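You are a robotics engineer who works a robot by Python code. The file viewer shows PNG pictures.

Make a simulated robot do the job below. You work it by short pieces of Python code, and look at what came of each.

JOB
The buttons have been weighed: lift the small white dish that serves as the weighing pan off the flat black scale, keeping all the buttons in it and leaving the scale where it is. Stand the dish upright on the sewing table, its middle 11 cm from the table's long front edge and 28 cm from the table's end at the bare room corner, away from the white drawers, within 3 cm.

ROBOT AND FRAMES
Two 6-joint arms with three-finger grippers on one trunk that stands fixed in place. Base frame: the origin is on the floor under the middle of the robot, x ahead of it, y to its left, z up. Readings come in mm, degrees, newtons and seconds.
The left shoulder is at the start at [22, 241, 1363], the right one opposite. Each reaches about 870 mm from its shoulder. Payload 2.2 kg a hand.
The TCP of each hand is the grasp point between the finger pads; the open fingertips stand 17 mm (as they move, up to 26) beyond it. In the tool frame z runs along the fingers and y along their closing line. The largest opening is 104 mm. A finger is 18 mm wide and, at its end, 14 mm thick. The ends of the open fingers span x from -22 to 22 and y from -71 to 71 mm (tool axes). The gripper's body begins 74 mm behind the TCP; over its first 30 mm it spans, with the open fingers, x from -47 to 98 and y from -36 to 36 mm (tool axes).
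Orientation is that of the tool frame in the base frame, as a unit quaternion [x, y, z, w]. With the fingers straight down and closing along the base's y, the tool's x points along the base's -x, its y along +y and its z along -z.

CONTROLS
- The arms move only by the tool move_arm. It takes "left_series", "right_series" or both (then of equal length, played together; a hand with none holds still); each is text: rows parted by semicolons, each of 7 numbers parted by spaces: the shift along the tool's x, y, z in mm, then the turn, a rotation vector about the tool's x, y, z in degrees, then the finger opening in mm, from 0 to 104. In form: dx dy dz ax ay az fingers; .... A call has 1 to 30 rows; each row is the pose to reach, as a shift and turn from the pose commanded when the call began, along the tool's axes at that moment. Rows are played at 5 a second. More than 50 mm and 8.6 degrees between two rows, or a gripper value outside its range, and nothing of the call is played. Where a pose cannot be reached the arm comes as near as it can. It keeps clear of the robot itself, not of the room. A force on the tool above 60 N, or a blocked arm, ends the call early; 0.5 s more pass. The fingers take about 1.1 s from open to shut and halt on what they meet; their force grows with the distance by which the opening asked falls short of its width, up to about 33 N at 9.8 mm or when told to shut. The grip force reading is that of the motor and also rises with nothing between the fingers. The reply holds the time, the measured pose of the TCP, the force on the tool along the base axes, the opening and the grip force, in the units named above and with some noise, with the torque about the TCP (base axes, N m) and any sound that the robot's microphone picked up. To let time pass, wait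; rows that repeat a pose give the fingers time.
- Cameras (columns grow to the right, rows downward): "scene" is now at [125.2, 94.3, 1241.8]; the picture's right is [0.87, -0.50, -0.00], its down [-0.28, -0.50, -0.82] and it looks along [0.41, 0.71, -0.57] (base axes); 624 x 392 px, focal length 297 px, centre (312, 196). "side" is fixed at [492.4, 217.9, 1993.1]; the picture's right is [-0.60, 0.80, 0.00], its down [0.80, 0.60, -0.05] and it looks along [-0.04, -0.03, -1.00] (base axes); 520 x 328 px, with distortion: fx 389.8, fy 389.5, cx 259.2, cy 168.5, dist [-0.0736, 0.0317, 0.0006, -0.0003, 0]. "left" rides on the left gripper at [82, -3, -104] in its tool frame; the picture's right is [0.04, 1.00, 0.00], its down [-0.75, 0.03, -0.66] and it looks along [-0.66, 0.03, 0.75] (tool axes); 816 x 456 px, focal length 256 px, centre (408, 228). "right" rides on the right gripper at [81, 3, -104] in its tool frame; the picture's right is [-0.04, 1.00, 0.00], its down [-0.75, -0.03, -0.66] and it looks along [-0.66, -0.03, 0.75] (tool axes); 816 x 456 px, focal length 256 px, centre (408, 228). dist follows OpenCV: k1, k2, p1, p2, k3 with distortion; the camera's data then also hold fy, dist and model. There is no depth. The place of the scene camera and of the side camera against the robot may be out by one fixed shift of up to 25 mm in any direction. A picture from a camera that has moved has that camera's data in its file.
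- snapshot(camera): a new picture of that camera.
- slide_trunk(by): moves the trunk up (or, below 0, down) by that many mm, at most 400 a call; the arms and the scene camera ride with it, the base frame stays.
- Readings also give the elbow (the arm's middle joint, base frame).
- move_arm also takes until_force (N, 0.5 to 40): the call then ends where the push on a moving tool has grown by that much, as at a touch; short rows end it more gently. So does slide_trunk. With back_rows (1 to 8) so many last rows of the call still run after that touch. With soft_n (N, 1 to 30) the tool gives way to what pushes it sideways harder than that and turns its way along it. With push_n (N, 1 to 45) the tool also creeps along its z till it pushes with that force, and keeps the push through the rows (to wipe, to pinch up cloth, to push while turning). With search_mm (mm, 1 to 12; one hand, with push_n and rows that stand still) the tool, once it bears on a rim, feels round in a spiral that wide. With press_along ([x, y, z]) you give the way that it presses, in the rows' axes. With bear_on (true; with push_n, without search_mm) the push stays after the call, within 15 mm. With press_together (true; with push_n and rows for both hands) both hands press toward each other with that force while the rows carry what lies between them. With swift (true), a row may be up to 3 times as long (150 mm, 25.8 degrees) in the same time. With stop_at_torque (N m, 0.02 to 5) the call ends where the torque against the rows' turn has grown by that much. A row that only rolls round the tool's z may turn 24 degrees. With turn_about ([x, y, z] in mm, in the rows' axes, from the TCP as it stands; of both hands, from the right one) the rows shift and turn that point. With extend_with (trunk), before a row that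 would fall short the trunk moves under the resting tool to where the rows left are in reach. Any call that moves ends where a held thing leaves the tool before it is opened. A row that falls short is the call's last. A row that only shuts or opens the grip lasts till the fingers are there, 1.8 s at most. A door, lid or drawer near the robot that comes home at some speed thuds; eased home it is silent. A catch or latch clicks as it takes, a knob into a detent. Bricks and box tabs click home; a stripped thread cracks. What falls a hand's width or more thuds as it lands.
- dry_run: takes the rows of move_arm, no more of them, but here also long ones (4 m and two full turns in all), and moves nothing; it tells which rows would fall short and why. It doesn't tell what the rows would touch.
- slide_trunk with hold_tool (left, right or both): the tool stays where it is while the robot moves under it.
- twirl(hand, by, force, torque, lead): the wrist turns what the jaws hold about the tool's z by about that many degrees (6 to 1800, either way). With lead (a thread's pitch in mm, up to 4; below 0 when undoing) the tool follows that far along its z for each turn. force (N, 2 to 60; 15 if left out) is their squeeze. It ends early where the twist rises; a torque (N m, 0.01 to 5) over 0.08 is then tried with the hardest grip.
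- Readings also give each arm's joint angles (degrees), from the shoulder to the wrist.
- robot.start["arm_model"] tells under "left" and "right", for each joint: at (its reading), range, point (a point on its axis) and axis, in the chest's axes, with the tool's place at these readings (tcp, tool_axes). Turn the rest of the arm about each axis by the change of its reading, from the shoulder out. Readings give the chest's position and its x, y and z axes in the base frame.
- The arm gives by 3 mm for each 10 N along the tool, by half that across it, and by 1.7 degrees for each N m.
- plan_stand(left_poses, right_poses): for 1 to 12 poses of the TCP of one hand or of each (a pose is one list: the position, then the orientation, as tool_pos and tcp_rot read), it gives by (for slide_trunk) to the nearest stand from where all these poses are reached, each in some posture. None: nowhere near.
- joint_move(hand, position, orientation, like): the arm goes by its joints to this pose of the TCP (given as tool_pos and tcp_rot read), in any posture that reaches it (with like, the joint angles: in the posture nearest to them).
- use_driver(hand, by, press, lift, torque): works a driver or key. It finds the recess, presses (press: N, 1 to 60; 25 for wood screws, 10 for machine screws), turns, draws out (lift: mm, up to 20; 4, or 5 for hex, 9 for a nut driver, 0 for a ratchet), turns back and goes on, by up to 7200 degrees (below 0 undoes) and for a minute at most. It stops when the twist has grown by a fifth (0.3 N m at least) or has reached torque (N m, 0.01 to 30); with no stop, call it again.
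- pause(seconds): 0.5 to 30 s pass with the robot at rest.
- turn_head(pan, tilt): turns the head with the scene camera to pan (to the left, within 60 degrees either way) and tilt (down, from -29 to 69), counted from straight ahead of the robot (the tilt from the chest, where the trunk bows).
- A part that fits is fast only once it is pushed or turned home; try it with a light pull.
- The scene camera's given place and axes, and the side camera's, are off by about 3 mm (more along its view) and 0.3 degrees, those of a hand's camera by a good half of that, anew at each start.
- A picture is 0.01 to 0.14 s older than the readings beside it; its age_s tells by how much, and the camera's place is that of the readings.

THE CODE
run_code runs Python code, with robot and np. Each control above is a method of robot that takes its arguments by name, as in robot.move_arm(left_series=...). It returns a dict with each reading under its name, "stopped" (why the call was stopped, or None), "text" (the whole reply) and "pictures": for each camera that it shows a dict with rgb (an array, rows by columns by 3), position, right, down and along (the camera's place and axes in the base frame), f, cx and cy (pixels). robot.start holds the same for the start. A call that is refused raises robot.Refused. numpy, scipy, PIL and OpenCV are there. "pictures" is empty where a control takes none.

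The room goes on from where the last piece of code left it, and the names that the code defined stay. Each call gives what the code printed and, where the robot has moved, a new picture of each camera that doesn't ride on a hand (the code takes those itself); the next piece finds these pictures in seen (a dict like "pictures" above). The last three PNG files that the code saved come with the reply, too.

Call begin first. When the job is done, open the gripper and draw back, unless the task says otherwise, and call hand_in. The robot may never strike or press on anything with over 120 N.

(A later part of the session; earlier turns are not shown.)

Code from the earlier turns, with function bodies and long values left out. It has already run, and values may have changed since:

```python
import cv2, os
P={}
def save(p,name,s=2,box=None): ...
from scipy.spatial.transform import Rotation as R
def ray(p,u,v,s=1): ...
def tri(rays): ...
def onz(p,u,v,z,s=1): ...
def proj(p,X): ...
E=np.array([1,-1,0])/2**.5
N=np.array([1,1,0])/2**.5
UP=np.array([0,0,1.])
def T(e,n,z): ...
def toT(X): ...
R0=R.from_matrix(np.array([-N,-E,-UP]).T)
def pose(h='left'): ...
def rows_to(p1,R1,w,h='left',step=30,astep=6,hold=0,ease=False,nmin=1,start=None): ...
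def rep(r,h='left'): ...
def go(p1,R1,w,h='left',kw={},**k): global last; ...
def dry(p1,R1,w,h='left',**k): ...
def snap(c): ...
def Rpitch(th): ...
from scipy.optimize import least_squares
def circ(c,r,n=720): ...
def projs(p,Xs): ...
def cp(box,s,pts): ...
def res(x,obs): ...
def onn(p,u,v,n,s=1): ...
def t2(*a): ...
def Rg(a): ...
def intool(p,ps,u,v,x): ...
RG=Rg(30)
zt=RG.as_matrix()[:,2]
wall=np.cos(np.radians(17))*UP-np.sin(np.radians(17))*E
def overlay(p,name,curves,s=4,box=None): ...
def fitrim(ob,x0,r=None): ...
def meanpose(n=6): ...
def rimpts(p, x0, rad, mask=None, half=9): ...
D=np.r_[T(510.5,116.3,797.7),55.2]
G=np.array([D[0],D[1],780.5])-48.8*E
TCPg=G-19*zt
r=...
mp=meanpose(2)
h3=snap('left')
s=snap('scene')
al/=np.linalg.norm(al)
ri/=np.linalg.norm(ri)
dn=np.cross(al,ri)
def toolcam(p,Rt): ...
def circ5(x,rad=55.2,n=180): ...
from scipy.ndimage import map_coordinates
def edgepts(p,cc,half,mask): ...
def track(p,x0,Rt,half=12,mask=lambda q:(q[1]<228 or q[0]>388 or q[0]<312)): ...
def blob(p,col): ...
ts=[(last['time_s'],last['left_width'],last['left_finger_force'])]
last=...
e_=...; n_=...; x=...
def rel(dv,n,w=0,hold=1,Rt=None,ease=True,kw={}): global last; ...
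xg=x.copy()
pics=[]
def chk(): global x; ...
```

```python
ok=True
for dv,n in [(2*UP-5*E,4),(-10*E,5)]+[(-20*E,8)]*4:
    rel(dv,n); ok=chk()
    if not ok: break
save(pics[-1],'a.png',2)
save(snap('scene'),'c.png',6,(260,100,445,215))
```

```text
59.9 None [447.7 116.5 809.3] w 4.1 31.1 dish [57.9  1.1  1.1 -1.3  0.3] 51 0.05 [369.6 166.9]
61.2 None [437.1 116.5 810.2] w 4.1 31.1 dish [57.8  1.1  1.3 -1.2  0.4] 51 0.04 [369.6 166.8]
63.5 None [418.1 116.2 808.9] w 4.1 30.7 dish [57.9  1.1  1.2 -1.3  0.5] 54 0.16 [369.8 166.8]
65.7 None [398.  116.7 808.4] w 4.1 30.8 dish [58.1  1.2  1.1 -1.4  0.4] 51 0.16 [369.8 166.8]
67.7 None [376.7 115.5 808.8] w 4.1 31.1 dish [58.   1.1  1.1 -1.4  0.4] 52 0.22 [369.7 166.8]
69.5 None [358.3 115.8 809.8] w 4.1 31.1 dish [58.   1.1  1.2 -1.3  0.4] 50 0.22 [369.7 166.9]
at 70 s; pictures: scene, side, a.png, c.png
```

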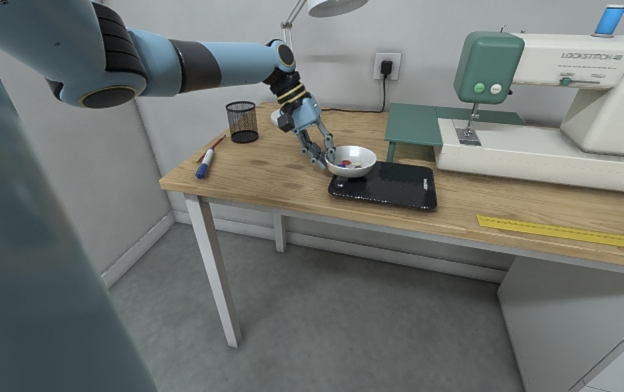

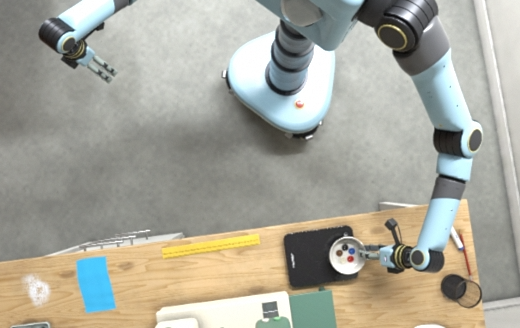

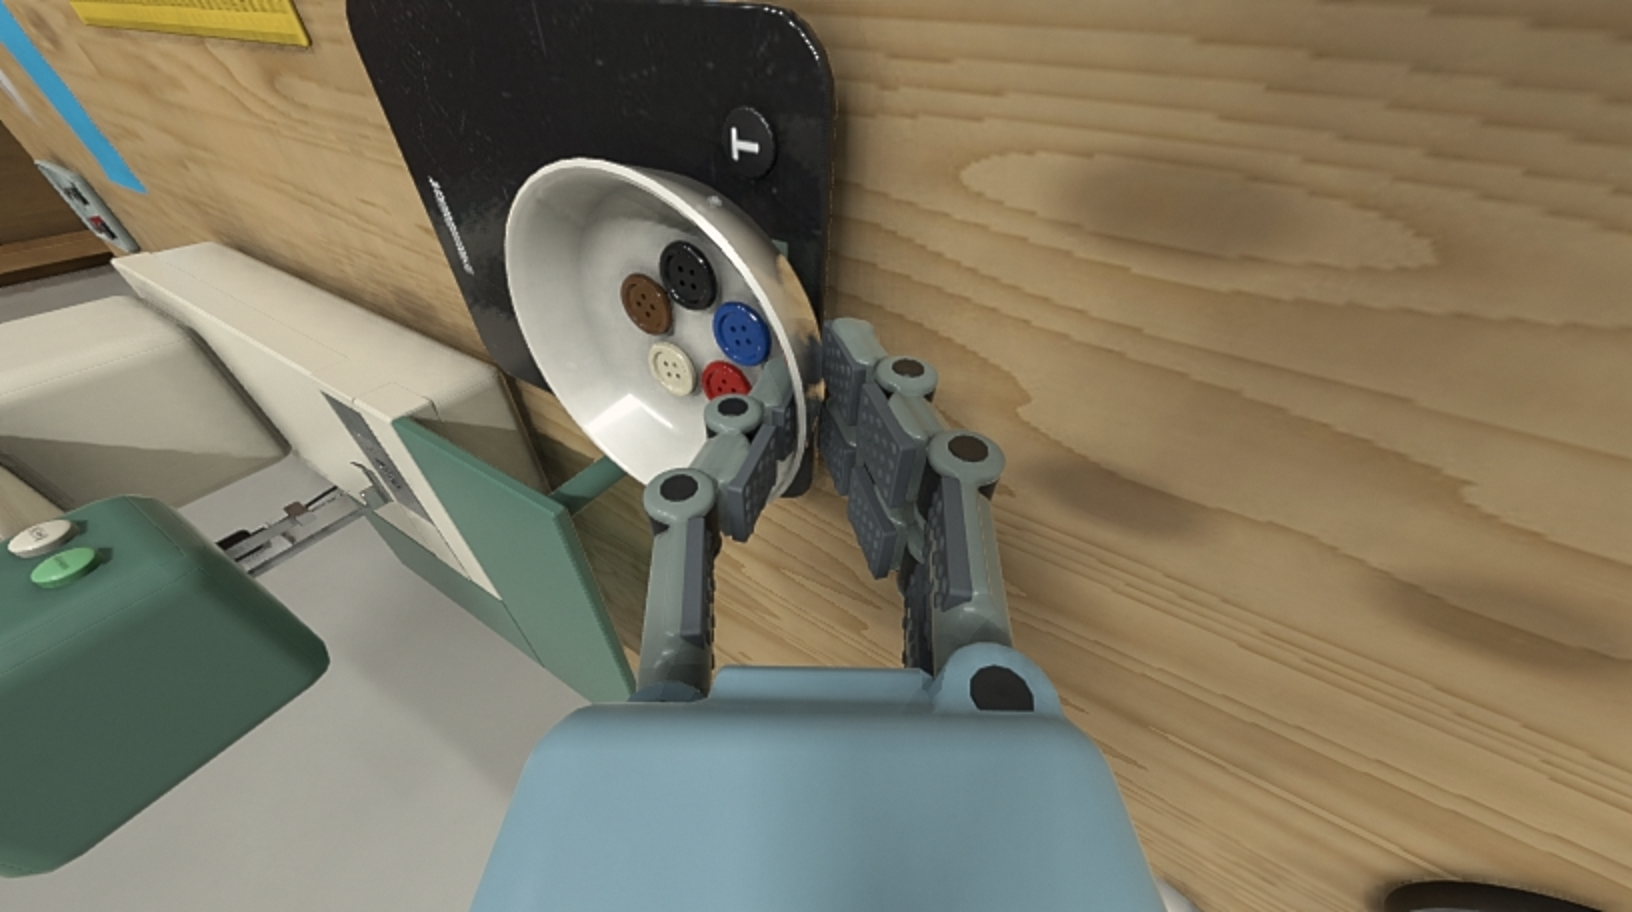

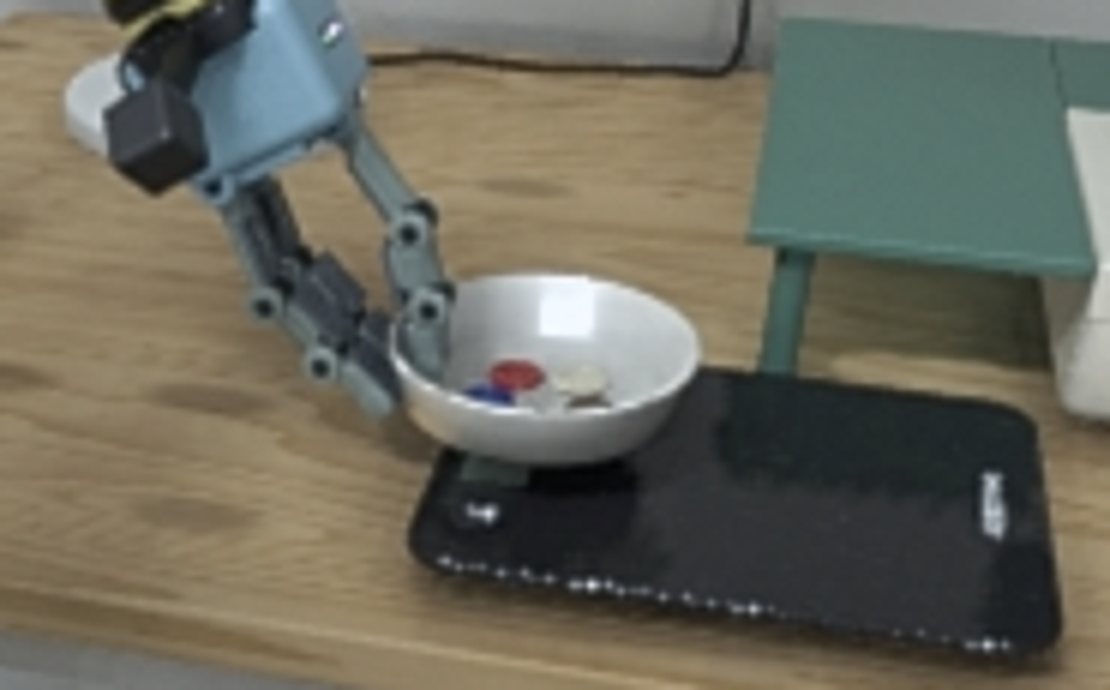

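```python
for dv,n in [(-23*E,9)]*4+[(-22*E-9*UP,9),(-22*E-9*UP,9)]:
    rel(dv,n); ok=chk()
    if not ok: break
last=robot.pause(seconds=1); rep(last); print(last['text'][:250])
save(pics[-1],'a.png',2)
save(snap('scene'),'c.png',5,(150,70,445,215))
```

```text
71.8 None [335.1 115.2 810.3] w 4.1 31.0 dish [58.   1.1  1.2 -1.4  0.5] 53 0.09 [369.7 166.8]
73.9 None [312.3 117.2 809.7] w 4.1 31.0 dish [58.1  1.2  1.1 -1.4  0.5] 51 0.22 [369.7 166.8]
76.0 None [287.4 115.3 809. ] w 4.1 31.3 dish [58.1  1.2  1.1 -1.4  0.4] 53 0.19 [369.7 166.8]
78.2 None [265.4 115.1 809.7] w 4.1 30.5 dish [58.   1.1  1.2 -1.4  0.4] 51 0.2 [369.6 166.8]
80.3 None [242.6 115.9 800.9] w 4.1 30.3 dish [58.4  1.3  0.8 -1.7  0.3] 48 0.24 [369.4 166.9]
82.4 None [220.5 116.3 791.4] w 4.1 30.7 dish [58.4  1.4  0.8 -1.6  0.5] 50 0.22 [369.3 166.9]
t 83.4 stop None pos [348.4, 688.2, 791.4] T [220.8 116.4 791.4] F [0.0, -1.1, -1.4] M [0.03, 0.05, 0.01] w 4.1 gf 31.0 J [1.5, 64.3, 0.0, 47.9, 102.6, -72.0, -4.4] elbow [59.9, 548.3, 1083.7]
time_s: 83.4
left_tool_pos: [348.4, 688.2, 791.4]
left_tcp_rot: [-0.369, 0.893, -0.24, 0.099]
left_ft_force: [0.0, -1.1, -1.4]
left_mean force: [0.15, 0.1, -1.08]
left_moment: [0.03, 0.05, 0.01]
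left_width: 4.1
left_finger_force: 31.0
left_joint angl
at 83 s; pictures: scene, side, a.png, c.png
```

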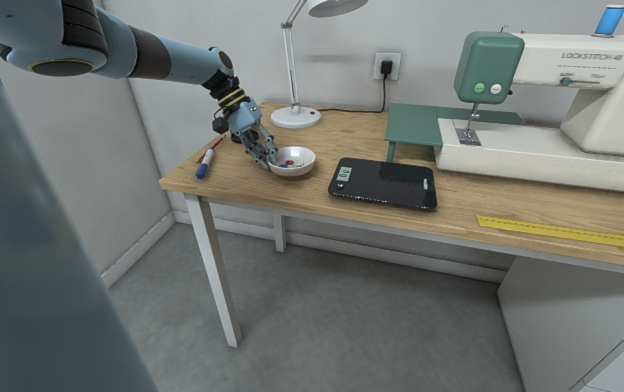

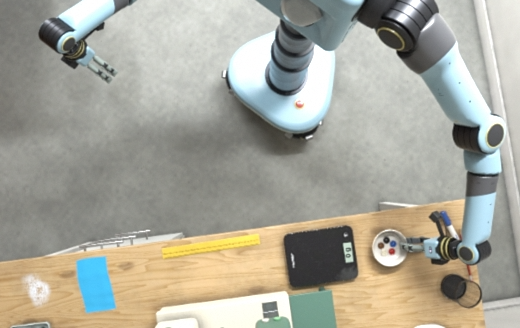

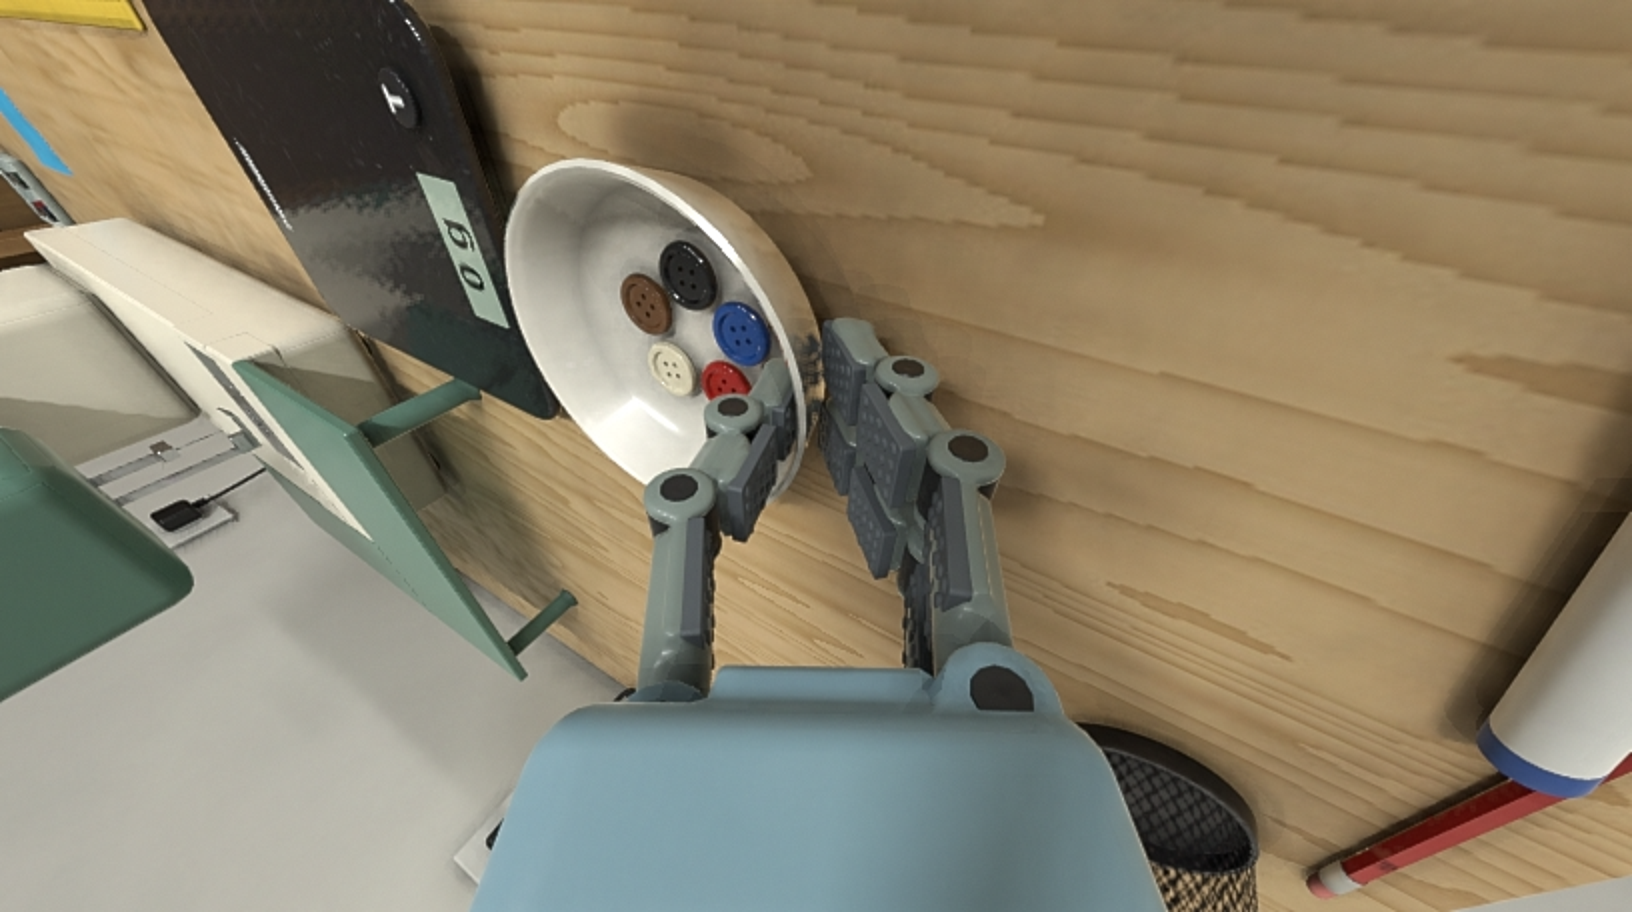

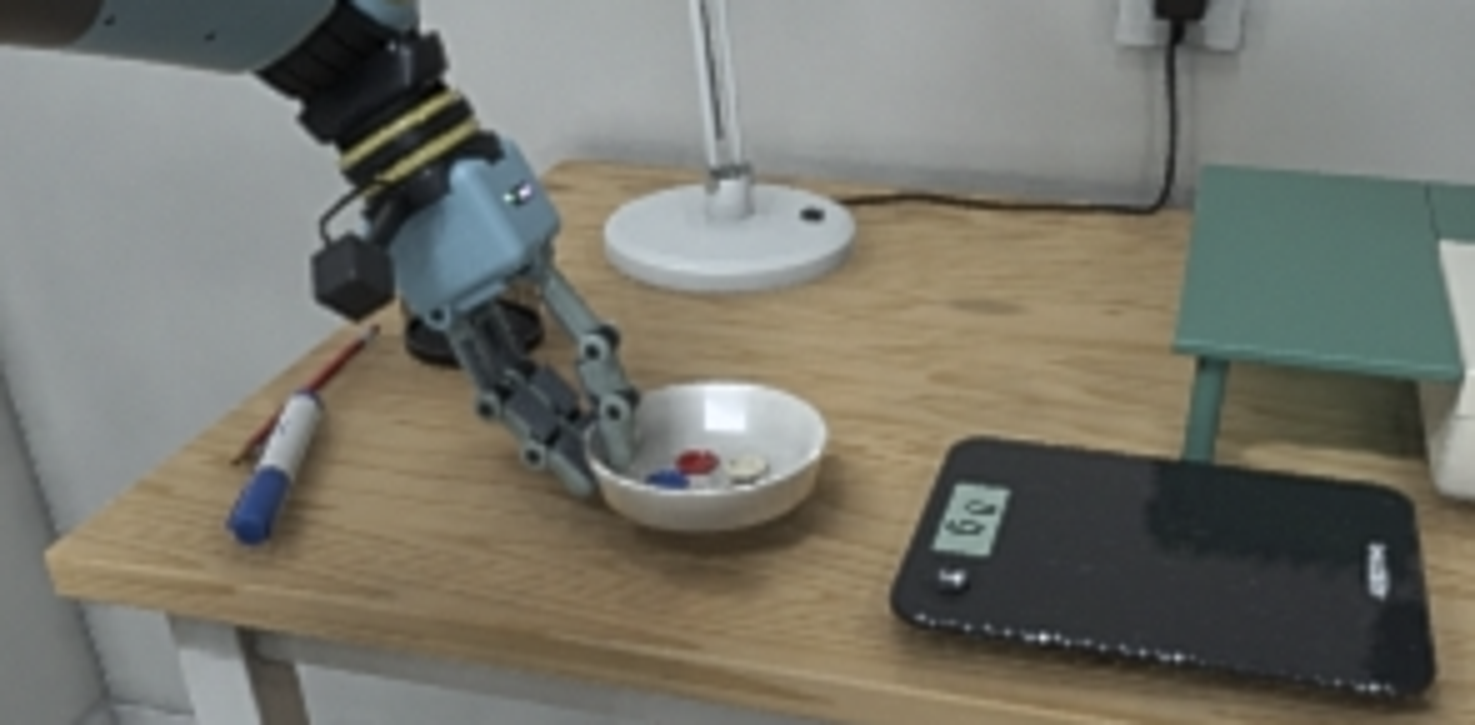

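```python
import re
def mf(sec=1):
    global last
    last=robot.pause(seconds=sec); return last.get('left_mean force')
rel(-6*UP+0.8*E,6,ease=False,kw=dict(until_force=2)); chk(); print(mf(0.6))
for i in range(9):
    rel(-1.2*UP,2,ease=False); ok=chk(); F_=mf(0.8); print('   ',F_,toT(last['left_tool_pos']))
    if F_[2]>-0.2 or not ok: break
save(pics[-1],'a.png',4,(240,50,560,290))
save(snap('scene'),'c.png',8,(220,100,350,200))
```

```text
85.0 None [221.5 115.6 785.5] w 4.1 30.5 dish [58.4  1.4  0.8 -1.6  0.4] 50 0.23 [369.3 167. ]
[0.22, 0.18, -0.93]
86.3 None [222.2 115.5 785.3] w 4.1 30.9 dish [58.3  1.3  0.9 -1.6  0.4] 50 0.23 [369.2 166.9]
    [0.1, 0.02, -1.11] [222.3 115.5 785.3]
87.8 None [222.2 115.4 783. ] w 4.1 30.8 dish [58.4  1.4  0.8 -1.6  0.4] 49 0.21 [369.1 167. ]
    [0.32, 0.11, -1.31] [222.  115.4 783. ]
89.3 None [223.1 116.  781.4] w 4.1 30.7 dish [58.4  1.4  0.8 -1.6  0.4] 50 0.23 [369.2 167. ]
    [-0.08, 0.16, -1.43] [223.1 116.  781.4]
90.8 None [222.  115.5 780.6] w 4.1 31.0 dish [58.4  1.3  0.8 -1.6  0.5] 50 0.23 [369.2 167. ]
    [0.15, -0.22, -1.42] [221.9 115.5 780.6]
92.3 None [222.2 117.  778.9] w 4.1 30.9 dish [58.4  1.4  0.9 -1.6  0.4] 50 0.18 [369.2 167. ]
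    [-0.12, -0.12, -0.93] [222.2 117.  779. ]
94.0 None [222.5 115.5 777.7] w 4.1 31.1 dish [58.2  1.3  1.  -1.5  0.4] 50 0.2 [369.2 167. ]
    [0.04, -0.15, -1.08] [222.5 115.7 777.7]
95.5 None [222.3 115.8 777.5] w 4.1 31.0 dish [58.3  1.3  1.  -1.7  0.4] 50 0.2 [369.1 166.9]
    [-1.12, -0.67, 2.83] [222.2 115.9 777.4]
at 96 s; pictures: scene, side, a.png, c.png
```

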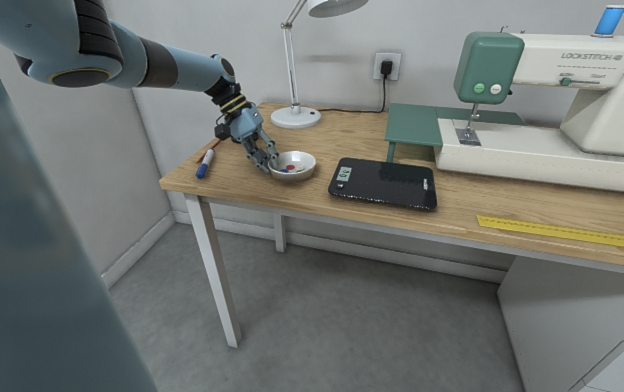

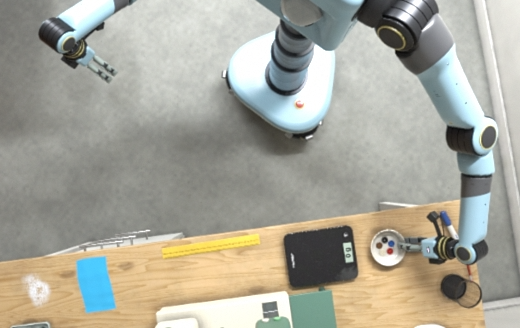

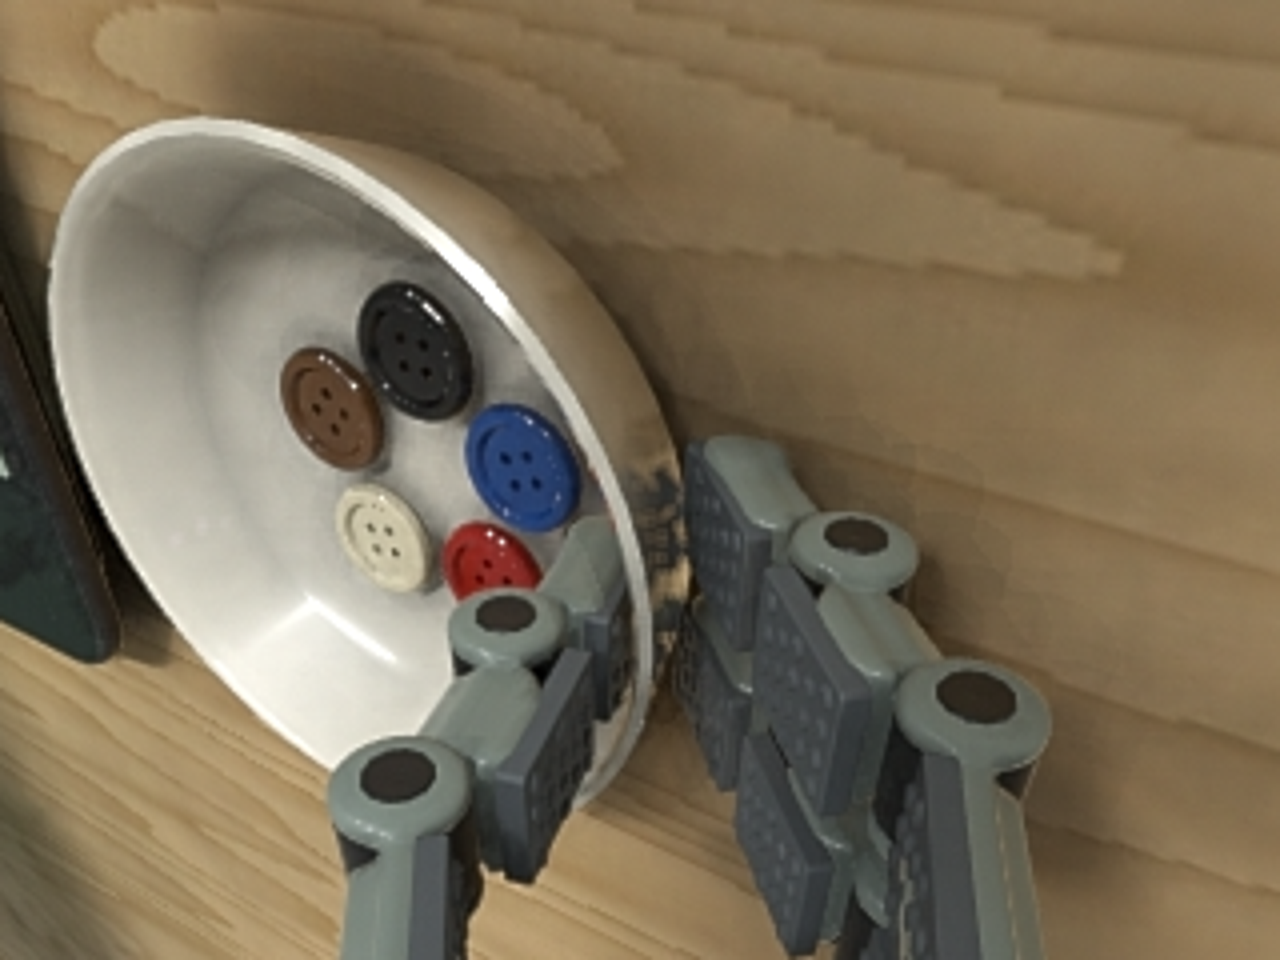

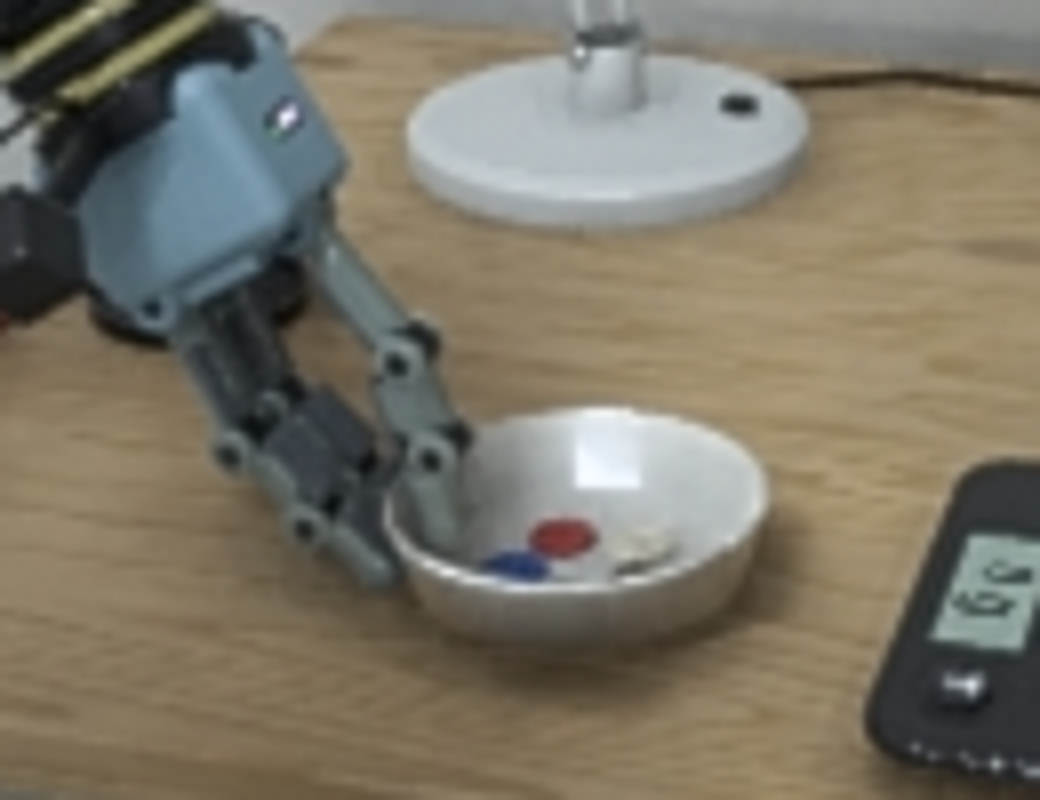

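```python
def row(dv,w): return '%.2f %.2f %.2f 0 0 0 %g'%(*RG.inv().apply(dv),w)
last=robot.move_arm(left_series=';'.join([row(0.5*UP,9),row(1*UP,9),row(1.5*UP,9),row(1.5*UP,9),row(1.5*UP,9)])); rep(last); print(mf(0.6),last['left_width'])
last=robot.move_arm(left_series=';'.join([row(1*wall,14),row(2*wall,14),row(3*wall,14),row(3*wall,14),row(3*wall,14)])); rep(last); print(mf(0.6),last['left_width'])
p=snap('left'); x,n_,e_=track(p,x+[0,0,-4,1.5,0],RG,half=8); print(x,n_,e_)
save(p,'a.png',4,(240,50,560,290))
save(snap('scene'),'c.png',8,(220,100,350,200))
```

```text
t 98.3 stop None pos [349.0, 687.4, 779.1] T [221.7 116.2 779.1] F [-0.1, -0.6, 0.6] M [-0.01, 0.0, 0.04] w 10.0 gf 0.1 J [5.3, 61.9, 0.0, 44.4, 99.1, -73.0, -6.1] elbow [69.2, 546.0, 1069.3]
[0.23, -0.47, 0.07] 10.0
t 100.0 stop None pos [347.1, 686.8, 781.6] T [220.8 114.5 781.6] F [-0.5, -1.0, 0.0] M [-0.01, -0.01, 0.02] w 13.8 gf 0.1 J [4.1, 62.5, 0.0, 45.2, 100.2, -72.8, -5.9] elbow [66.9, 547.3, 1071.2]
[0.26, -0.19, 0.53] 13.8
[61.3  1.9 -3.5 -0.3  0.5] 49 0.1915983588205651
at 101 s; pictures: scene, side, a.png, c.png
```

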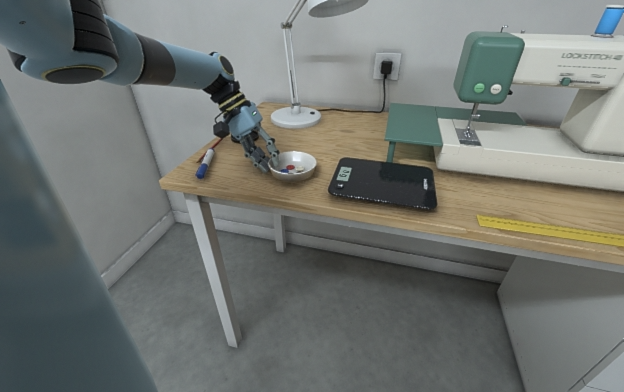

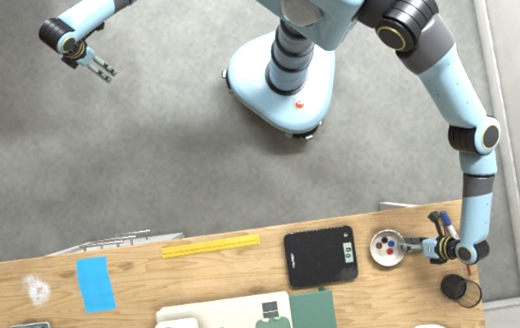

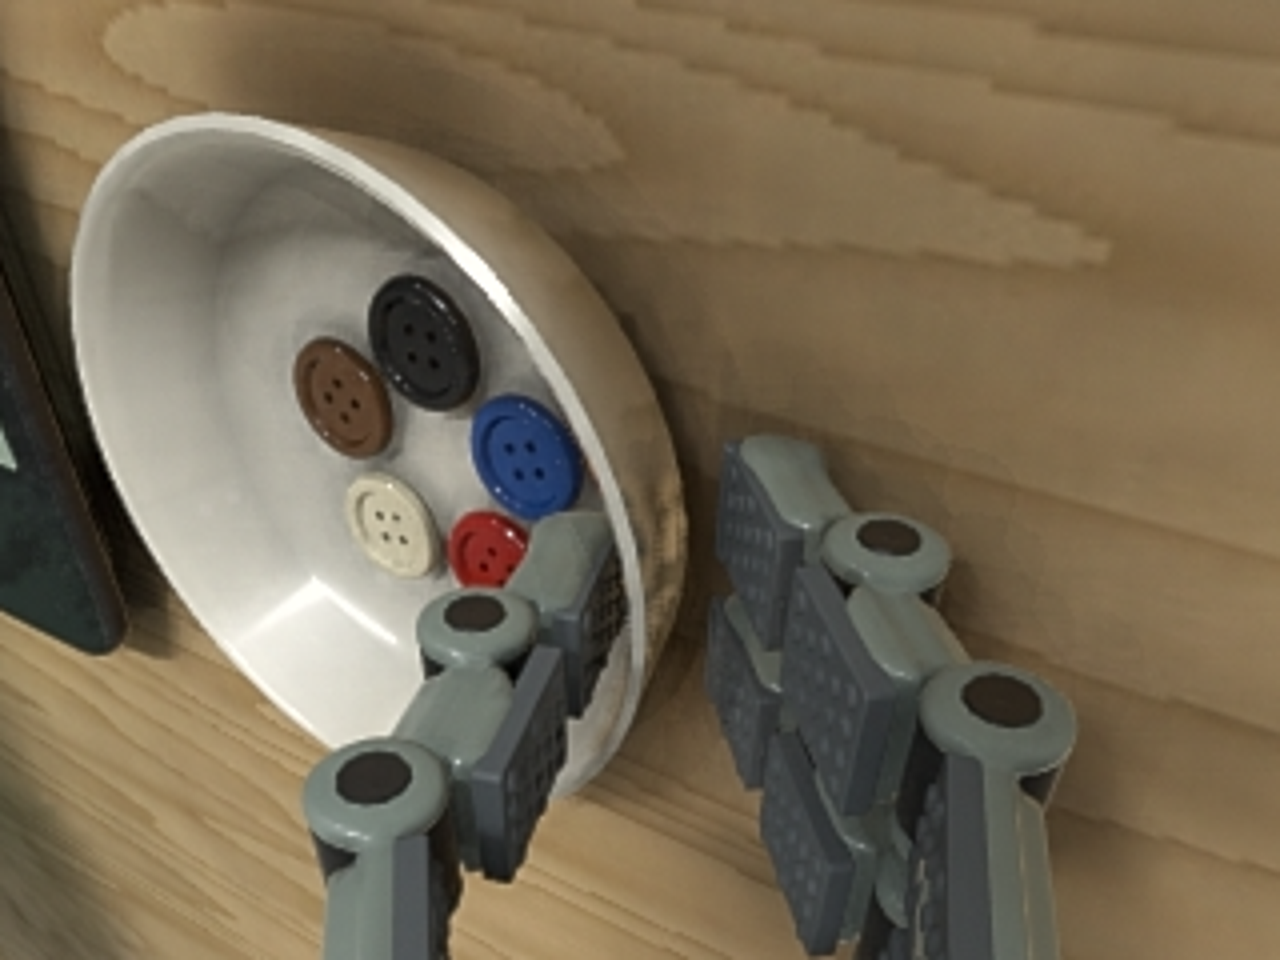

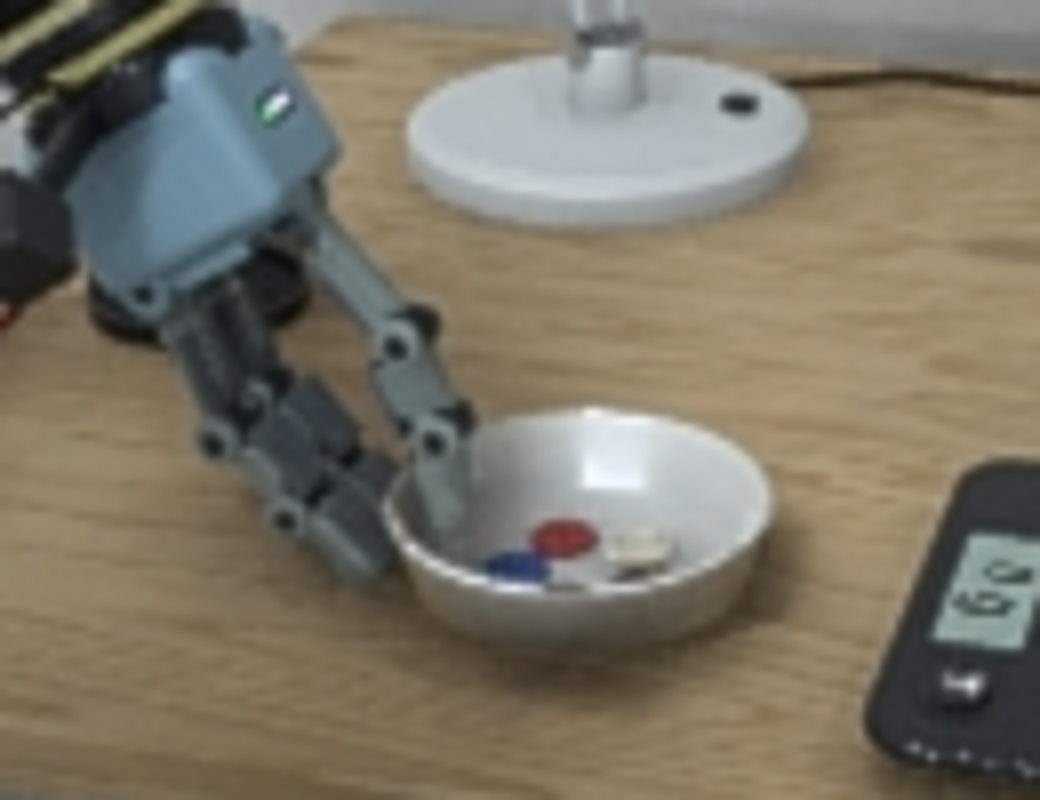

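```python
rel(35*wall+1*E,10,w=18,kw=dict(until_force=3)); rep(last)
if not last['stopped']:
    rel(55*UP,6,w=18); rep(last)
    dry(T(270,10,930),R0,104)
    r=go(T(270,10,930),R0,104,ease=True,hold=2)
    W=[snap('left')]; save(W[-1],'left.png',2)
    save(snap('side'),'side.png',6,(260,180,520,328))
```

```text
t 103.2 stop None pos [341.9, 694.1, 813.5] T [212.  116.  813.5] F [0.5, -0.3, -0.1] M [-0.01, -0.04, -0.01] w 17.8 gf 0.0 J [-3.0, 68.5, 0.0, 50.8, 108.2, -71.3, -3.3] elbow [51.3, 559.4, 1101.1]
t 105.0 stop None pos [343.8, 692.6, 868.8] T [214.4 116.2 868.8] F [0.0, -0.5, 0.1] M [0.01, 0.02, 0.04] w 17.8 gf 0.0 J [-21.8, 83.1, 0.0, 59.3, 130.5, -63.6, -3.4] elbow [41.9, 583.7, 1179.5]
left hand would fall short: row 1, 2, 3, 4, 5 (row 1: the arm can't take that pose from this posture; short by 25.0 mm and 5.0 degrees; the last pose is in reach with the trunk moved by 150.0 mm; with extend_with the robot looks for a place from which the rows are in reach)
t 105.9 stop None pos [343.5, 689.9, 870.2] T [216.1 114.1 870.2] F [-0.1, 0.0, -0.1] M [0.02, 0.02, 0.01] w 103.6 gf 0.0 J [-35.2, 90.8, 0.0, 61.6, 145.6, -56.9, -8.5] elbow [59.6, 584.5, 1217.0]
at 106 s; pictures: scene, side, left.png, side.png
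```

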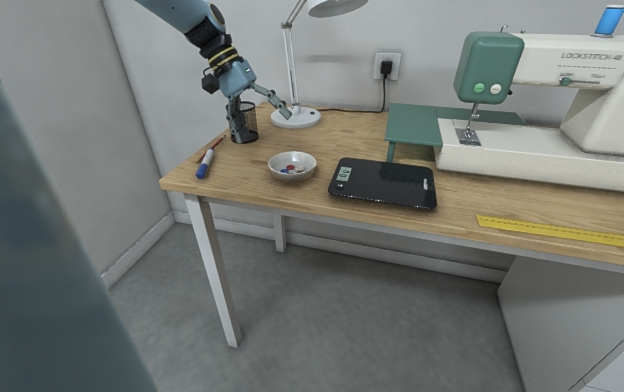

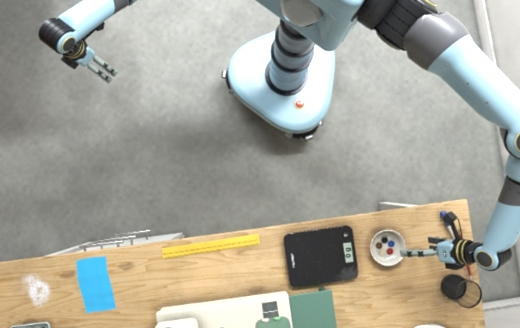

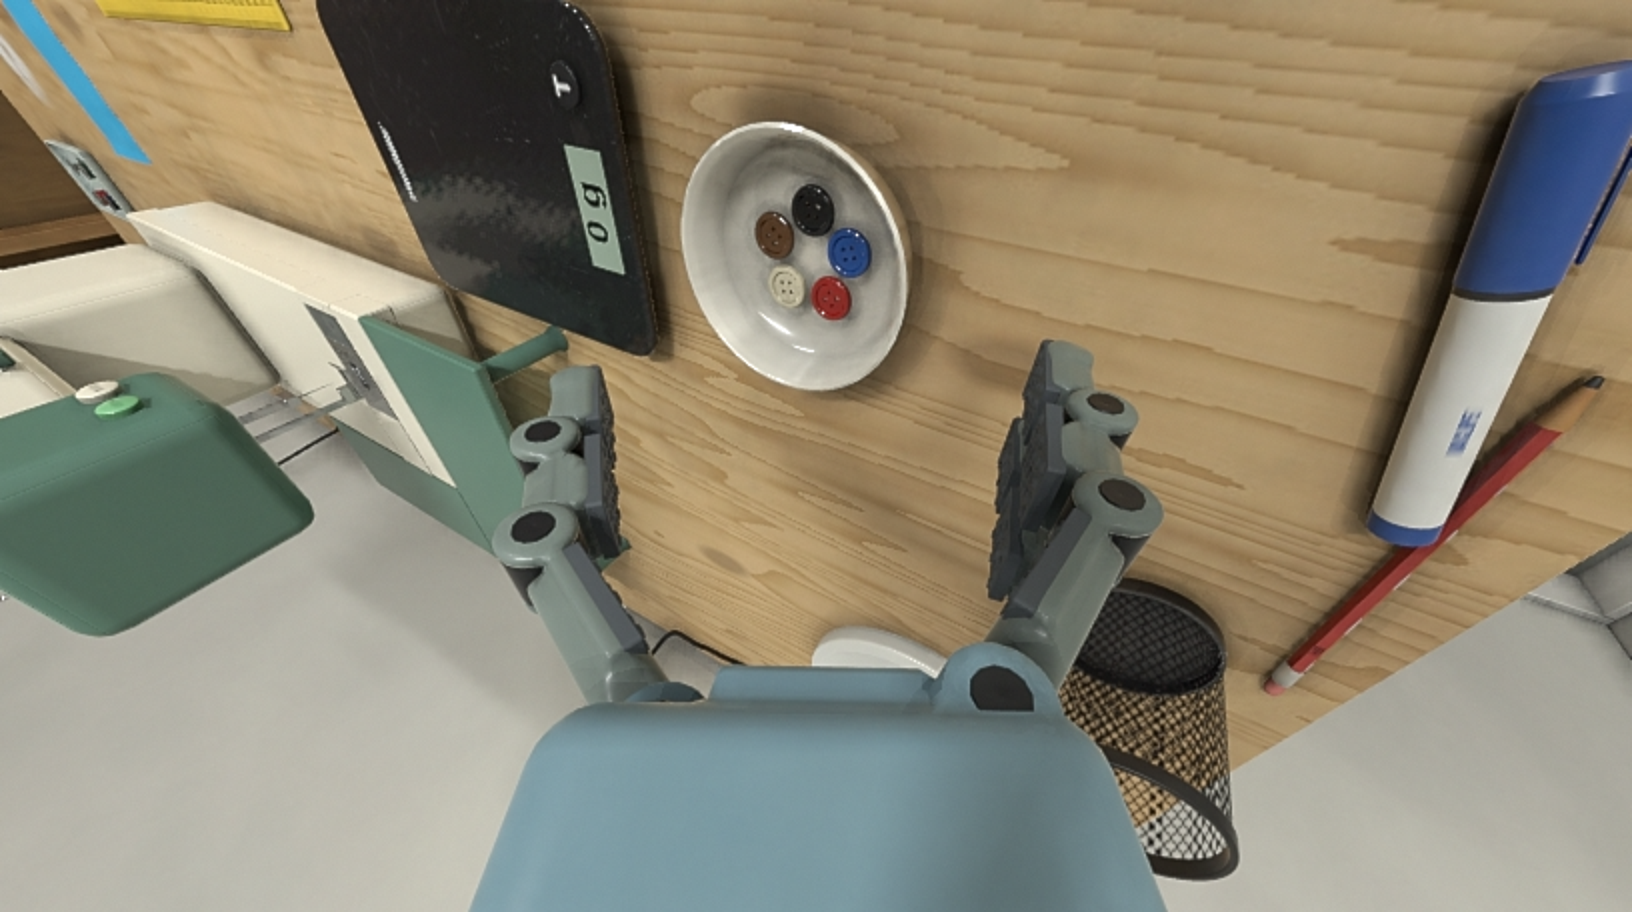

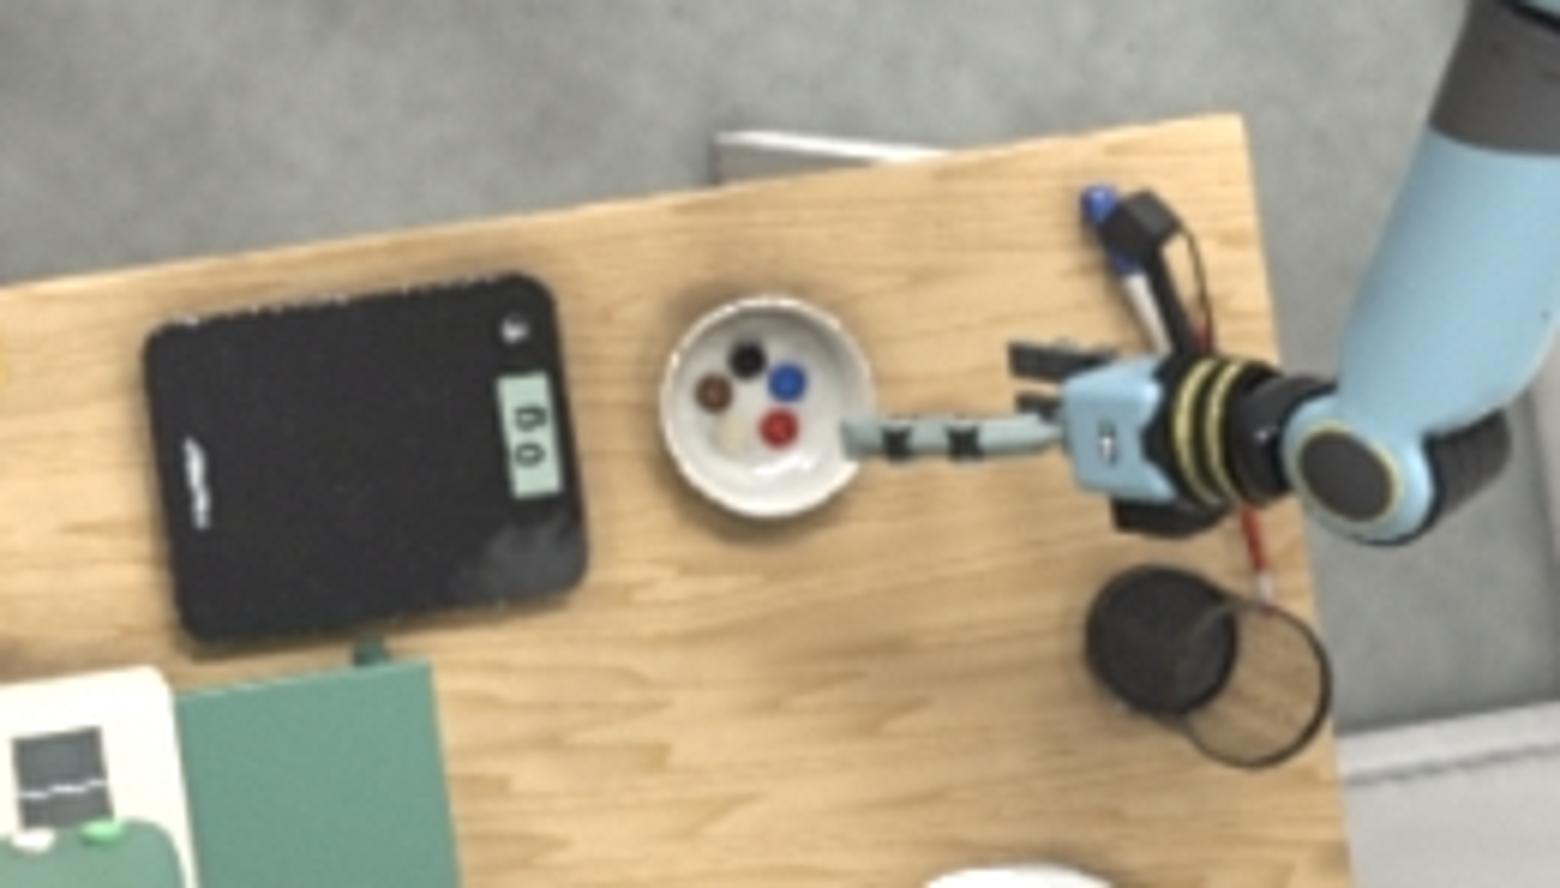

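```python
print(r['text'][-300:])
last=robot.slide_trunk(by=130); rep(last); print(last['chest position'])
for tg,Rt in [(T(300,-10,960),R0),(T(330,0,950),Rg(15)),(T(300,100,940),RG),(T(330,20,950),RG)]:
    print(toT(tg)); dry(tg,Rt,104,step=20,astep=4)
```

```text
4, 0.2]
right_elbow: [189.8, -396.2, 964.0]
left joints allow a turn about the tool's z of: [160.0, -180.0]
trunk travel left (down, up): [-423.0, 318.0]
chest position: [13.2, 0.2, 1231.2]
chest axes: [[0.999, -0.0001, -0.0453], [0.0001, 1.0, 0.0], [0.0453, 0.0, 0.999]]
head pan, tilt: [60.2, 34.9]
t 108.0 stop None pos [340.1, 689.7, 998.4] T [213.8 111.6 998.4] F [-0.3, 0.6, 0.1] M [0.0, 0.01, -0.04] w 103.8 gf 0.1 J [-19.2, 80.9, 0.0, 60.2, 123.9, -64.7, 0.3] elbow [32.6, 577.9, 1298.0]
[2.3, 0.8, 1360.9]
[300. -10. 960.]
left hand would fall short: row 1, 2, 3, 4, 5, 6, 7, 8 (row 1: the arm can't take that pose from this posture; short by 8.0 mm and 2.0 degrees; another posture of the arm reaches the last pose; with extend_with the robot looks for a place from which the rows are in reach)
[330.  -0. 950.]
left hand would fall short: row 2, 3, 4, 5, 6, 7, 8, 9 (row 2: the arm can't take that pose from this posture; short by 18.0 mm and 1.0 degrees; another posture of the arm reaches the last pose; with extend_with the robot looks for a place from which the rows are in reach)
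[300. 100. 940.]
every row is in reach
[330.  20. 950.]
left hand would fall short: row 3, 4, 5, 6, 7, 8 (row 3: the arm can't take that pose from this posture; short by 21.0 mm and 0.0 degrees; the last pose is in reach with the trunk moved by 50.0 mm; with extend_with the robot looks for a place from which the rows are in reach)
at 108 s; pictures: scene, side
```

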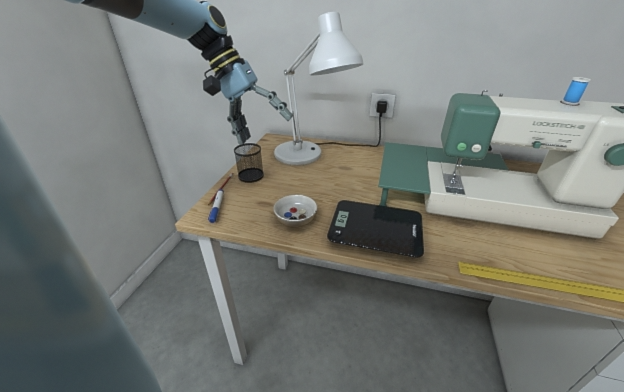

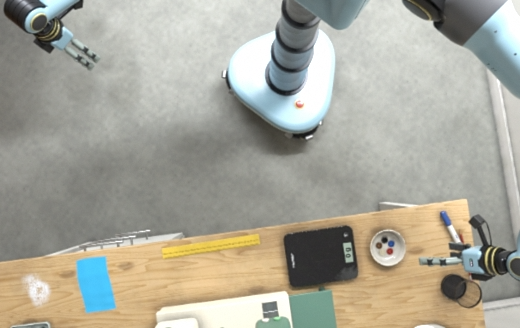

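```python
for tg,Rt in [(T(300,100,940),RG),(T(410,60,930),Rg(15)),(T(400,0,1020),R0)]:
    t=robot.dry_run(left_series=rows_to(tg,Rt,104,step=20,astep=4))['text']; print(t)
    if 'every row is in reach' not in t: break
    r=go(tg,Rt,104,step=20,astep=4,hold=2)
    if r['stopped']: break
last=robot.pause(seconds=2)
W=snap('left'); save(W,'left.png',2)
S=snap('side'); save(S,'side.png',6,(260,180,520,328))
c0=T(282,117,778.5)
for nm,p in [('left',W),('side',S)]:
    pts=edgepts(p,projs(p,circ(c0,55.2,73))[:-1],6 if nm=='left' else 4,lambda q:True)
    f=least_squares(lambda d:res([c0[0]+d[0]-100,c0[1]+d[1]-100,778.5,55.2],[(p,pts)]),[100.,100.],diff_step=2e-3,loss='soft_l1',f_scale=0.5)
    print(nm,len(pts),toT(c0+np.r_[f.x-100,0]),np.median(abs(f.fun)))
print('side edges',[toT(onz(S,260+u/6,180+v/6,748)) for u,v in [(1240,113),(1000,143),(600,203),(1275,350),(1340,800)]])
SC=snap('scene')
save({'rgb':np.vstack([P['scene']['rgb'][0:320,150:624],SC['rgb'][0:320,150:624]])},'c.png',2.2)
```

```text
every row is in reach
t 109.7 stop None pos [392.6, 619.4, 940.6] T [300.7  99.  940.6] F [-0.6, 0.1, -0.5] M [-0.03, 0.0, -0.02] w 103.8 gf 0.0 J [-1.2, 63.3, 0.0, 64.5, 96.4, -68.3, 12.6] elbow [49.5, 549.1, 1205.8]
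every row is in reach
t 112.1 stop None pos [444.5, 514.9, 931.7] T [411.3  61.8 931.7] F [-0.7, 0.5, -0.2] M [0.0, -0.03, -0.02] w 103.8 gf 0.0 J [10.5, 47.4, 0.0, 80.6, 58.4, -84.1, 38.0] elbow [89.5, 494.7, 1137.4]
every row is in reach
t 113.9 stop None pos [391.9, 477.8, 1019.6] T [ 400.3   -1.6 1019.6] F [0.5, -0.5, 0.1] M [0.0, -0.02, 0.0] w 103.8 gf 0.1 J [9.2, 52.5, 0.0, 103.3, 55.0, -106.3, 56.0] elbow [86.0, 512.7, 1162.1]
left 65 [282.6 116.5 778.5] 0.2916333494465858
side 37 [282.9 122.1 778.5] 0.20959304442705196
side edges [array([ -8.2,   9.6, 748. ]), array([126.4,   6.7, 748. ]), array([346.7,   7.5, 748. ]), array([ -7.2, 138.5, 748. ]), array([ -6.3, 382.3, 748. ])]
at 116 s; pictures: scene, side, left.png, side.png, c.png
```

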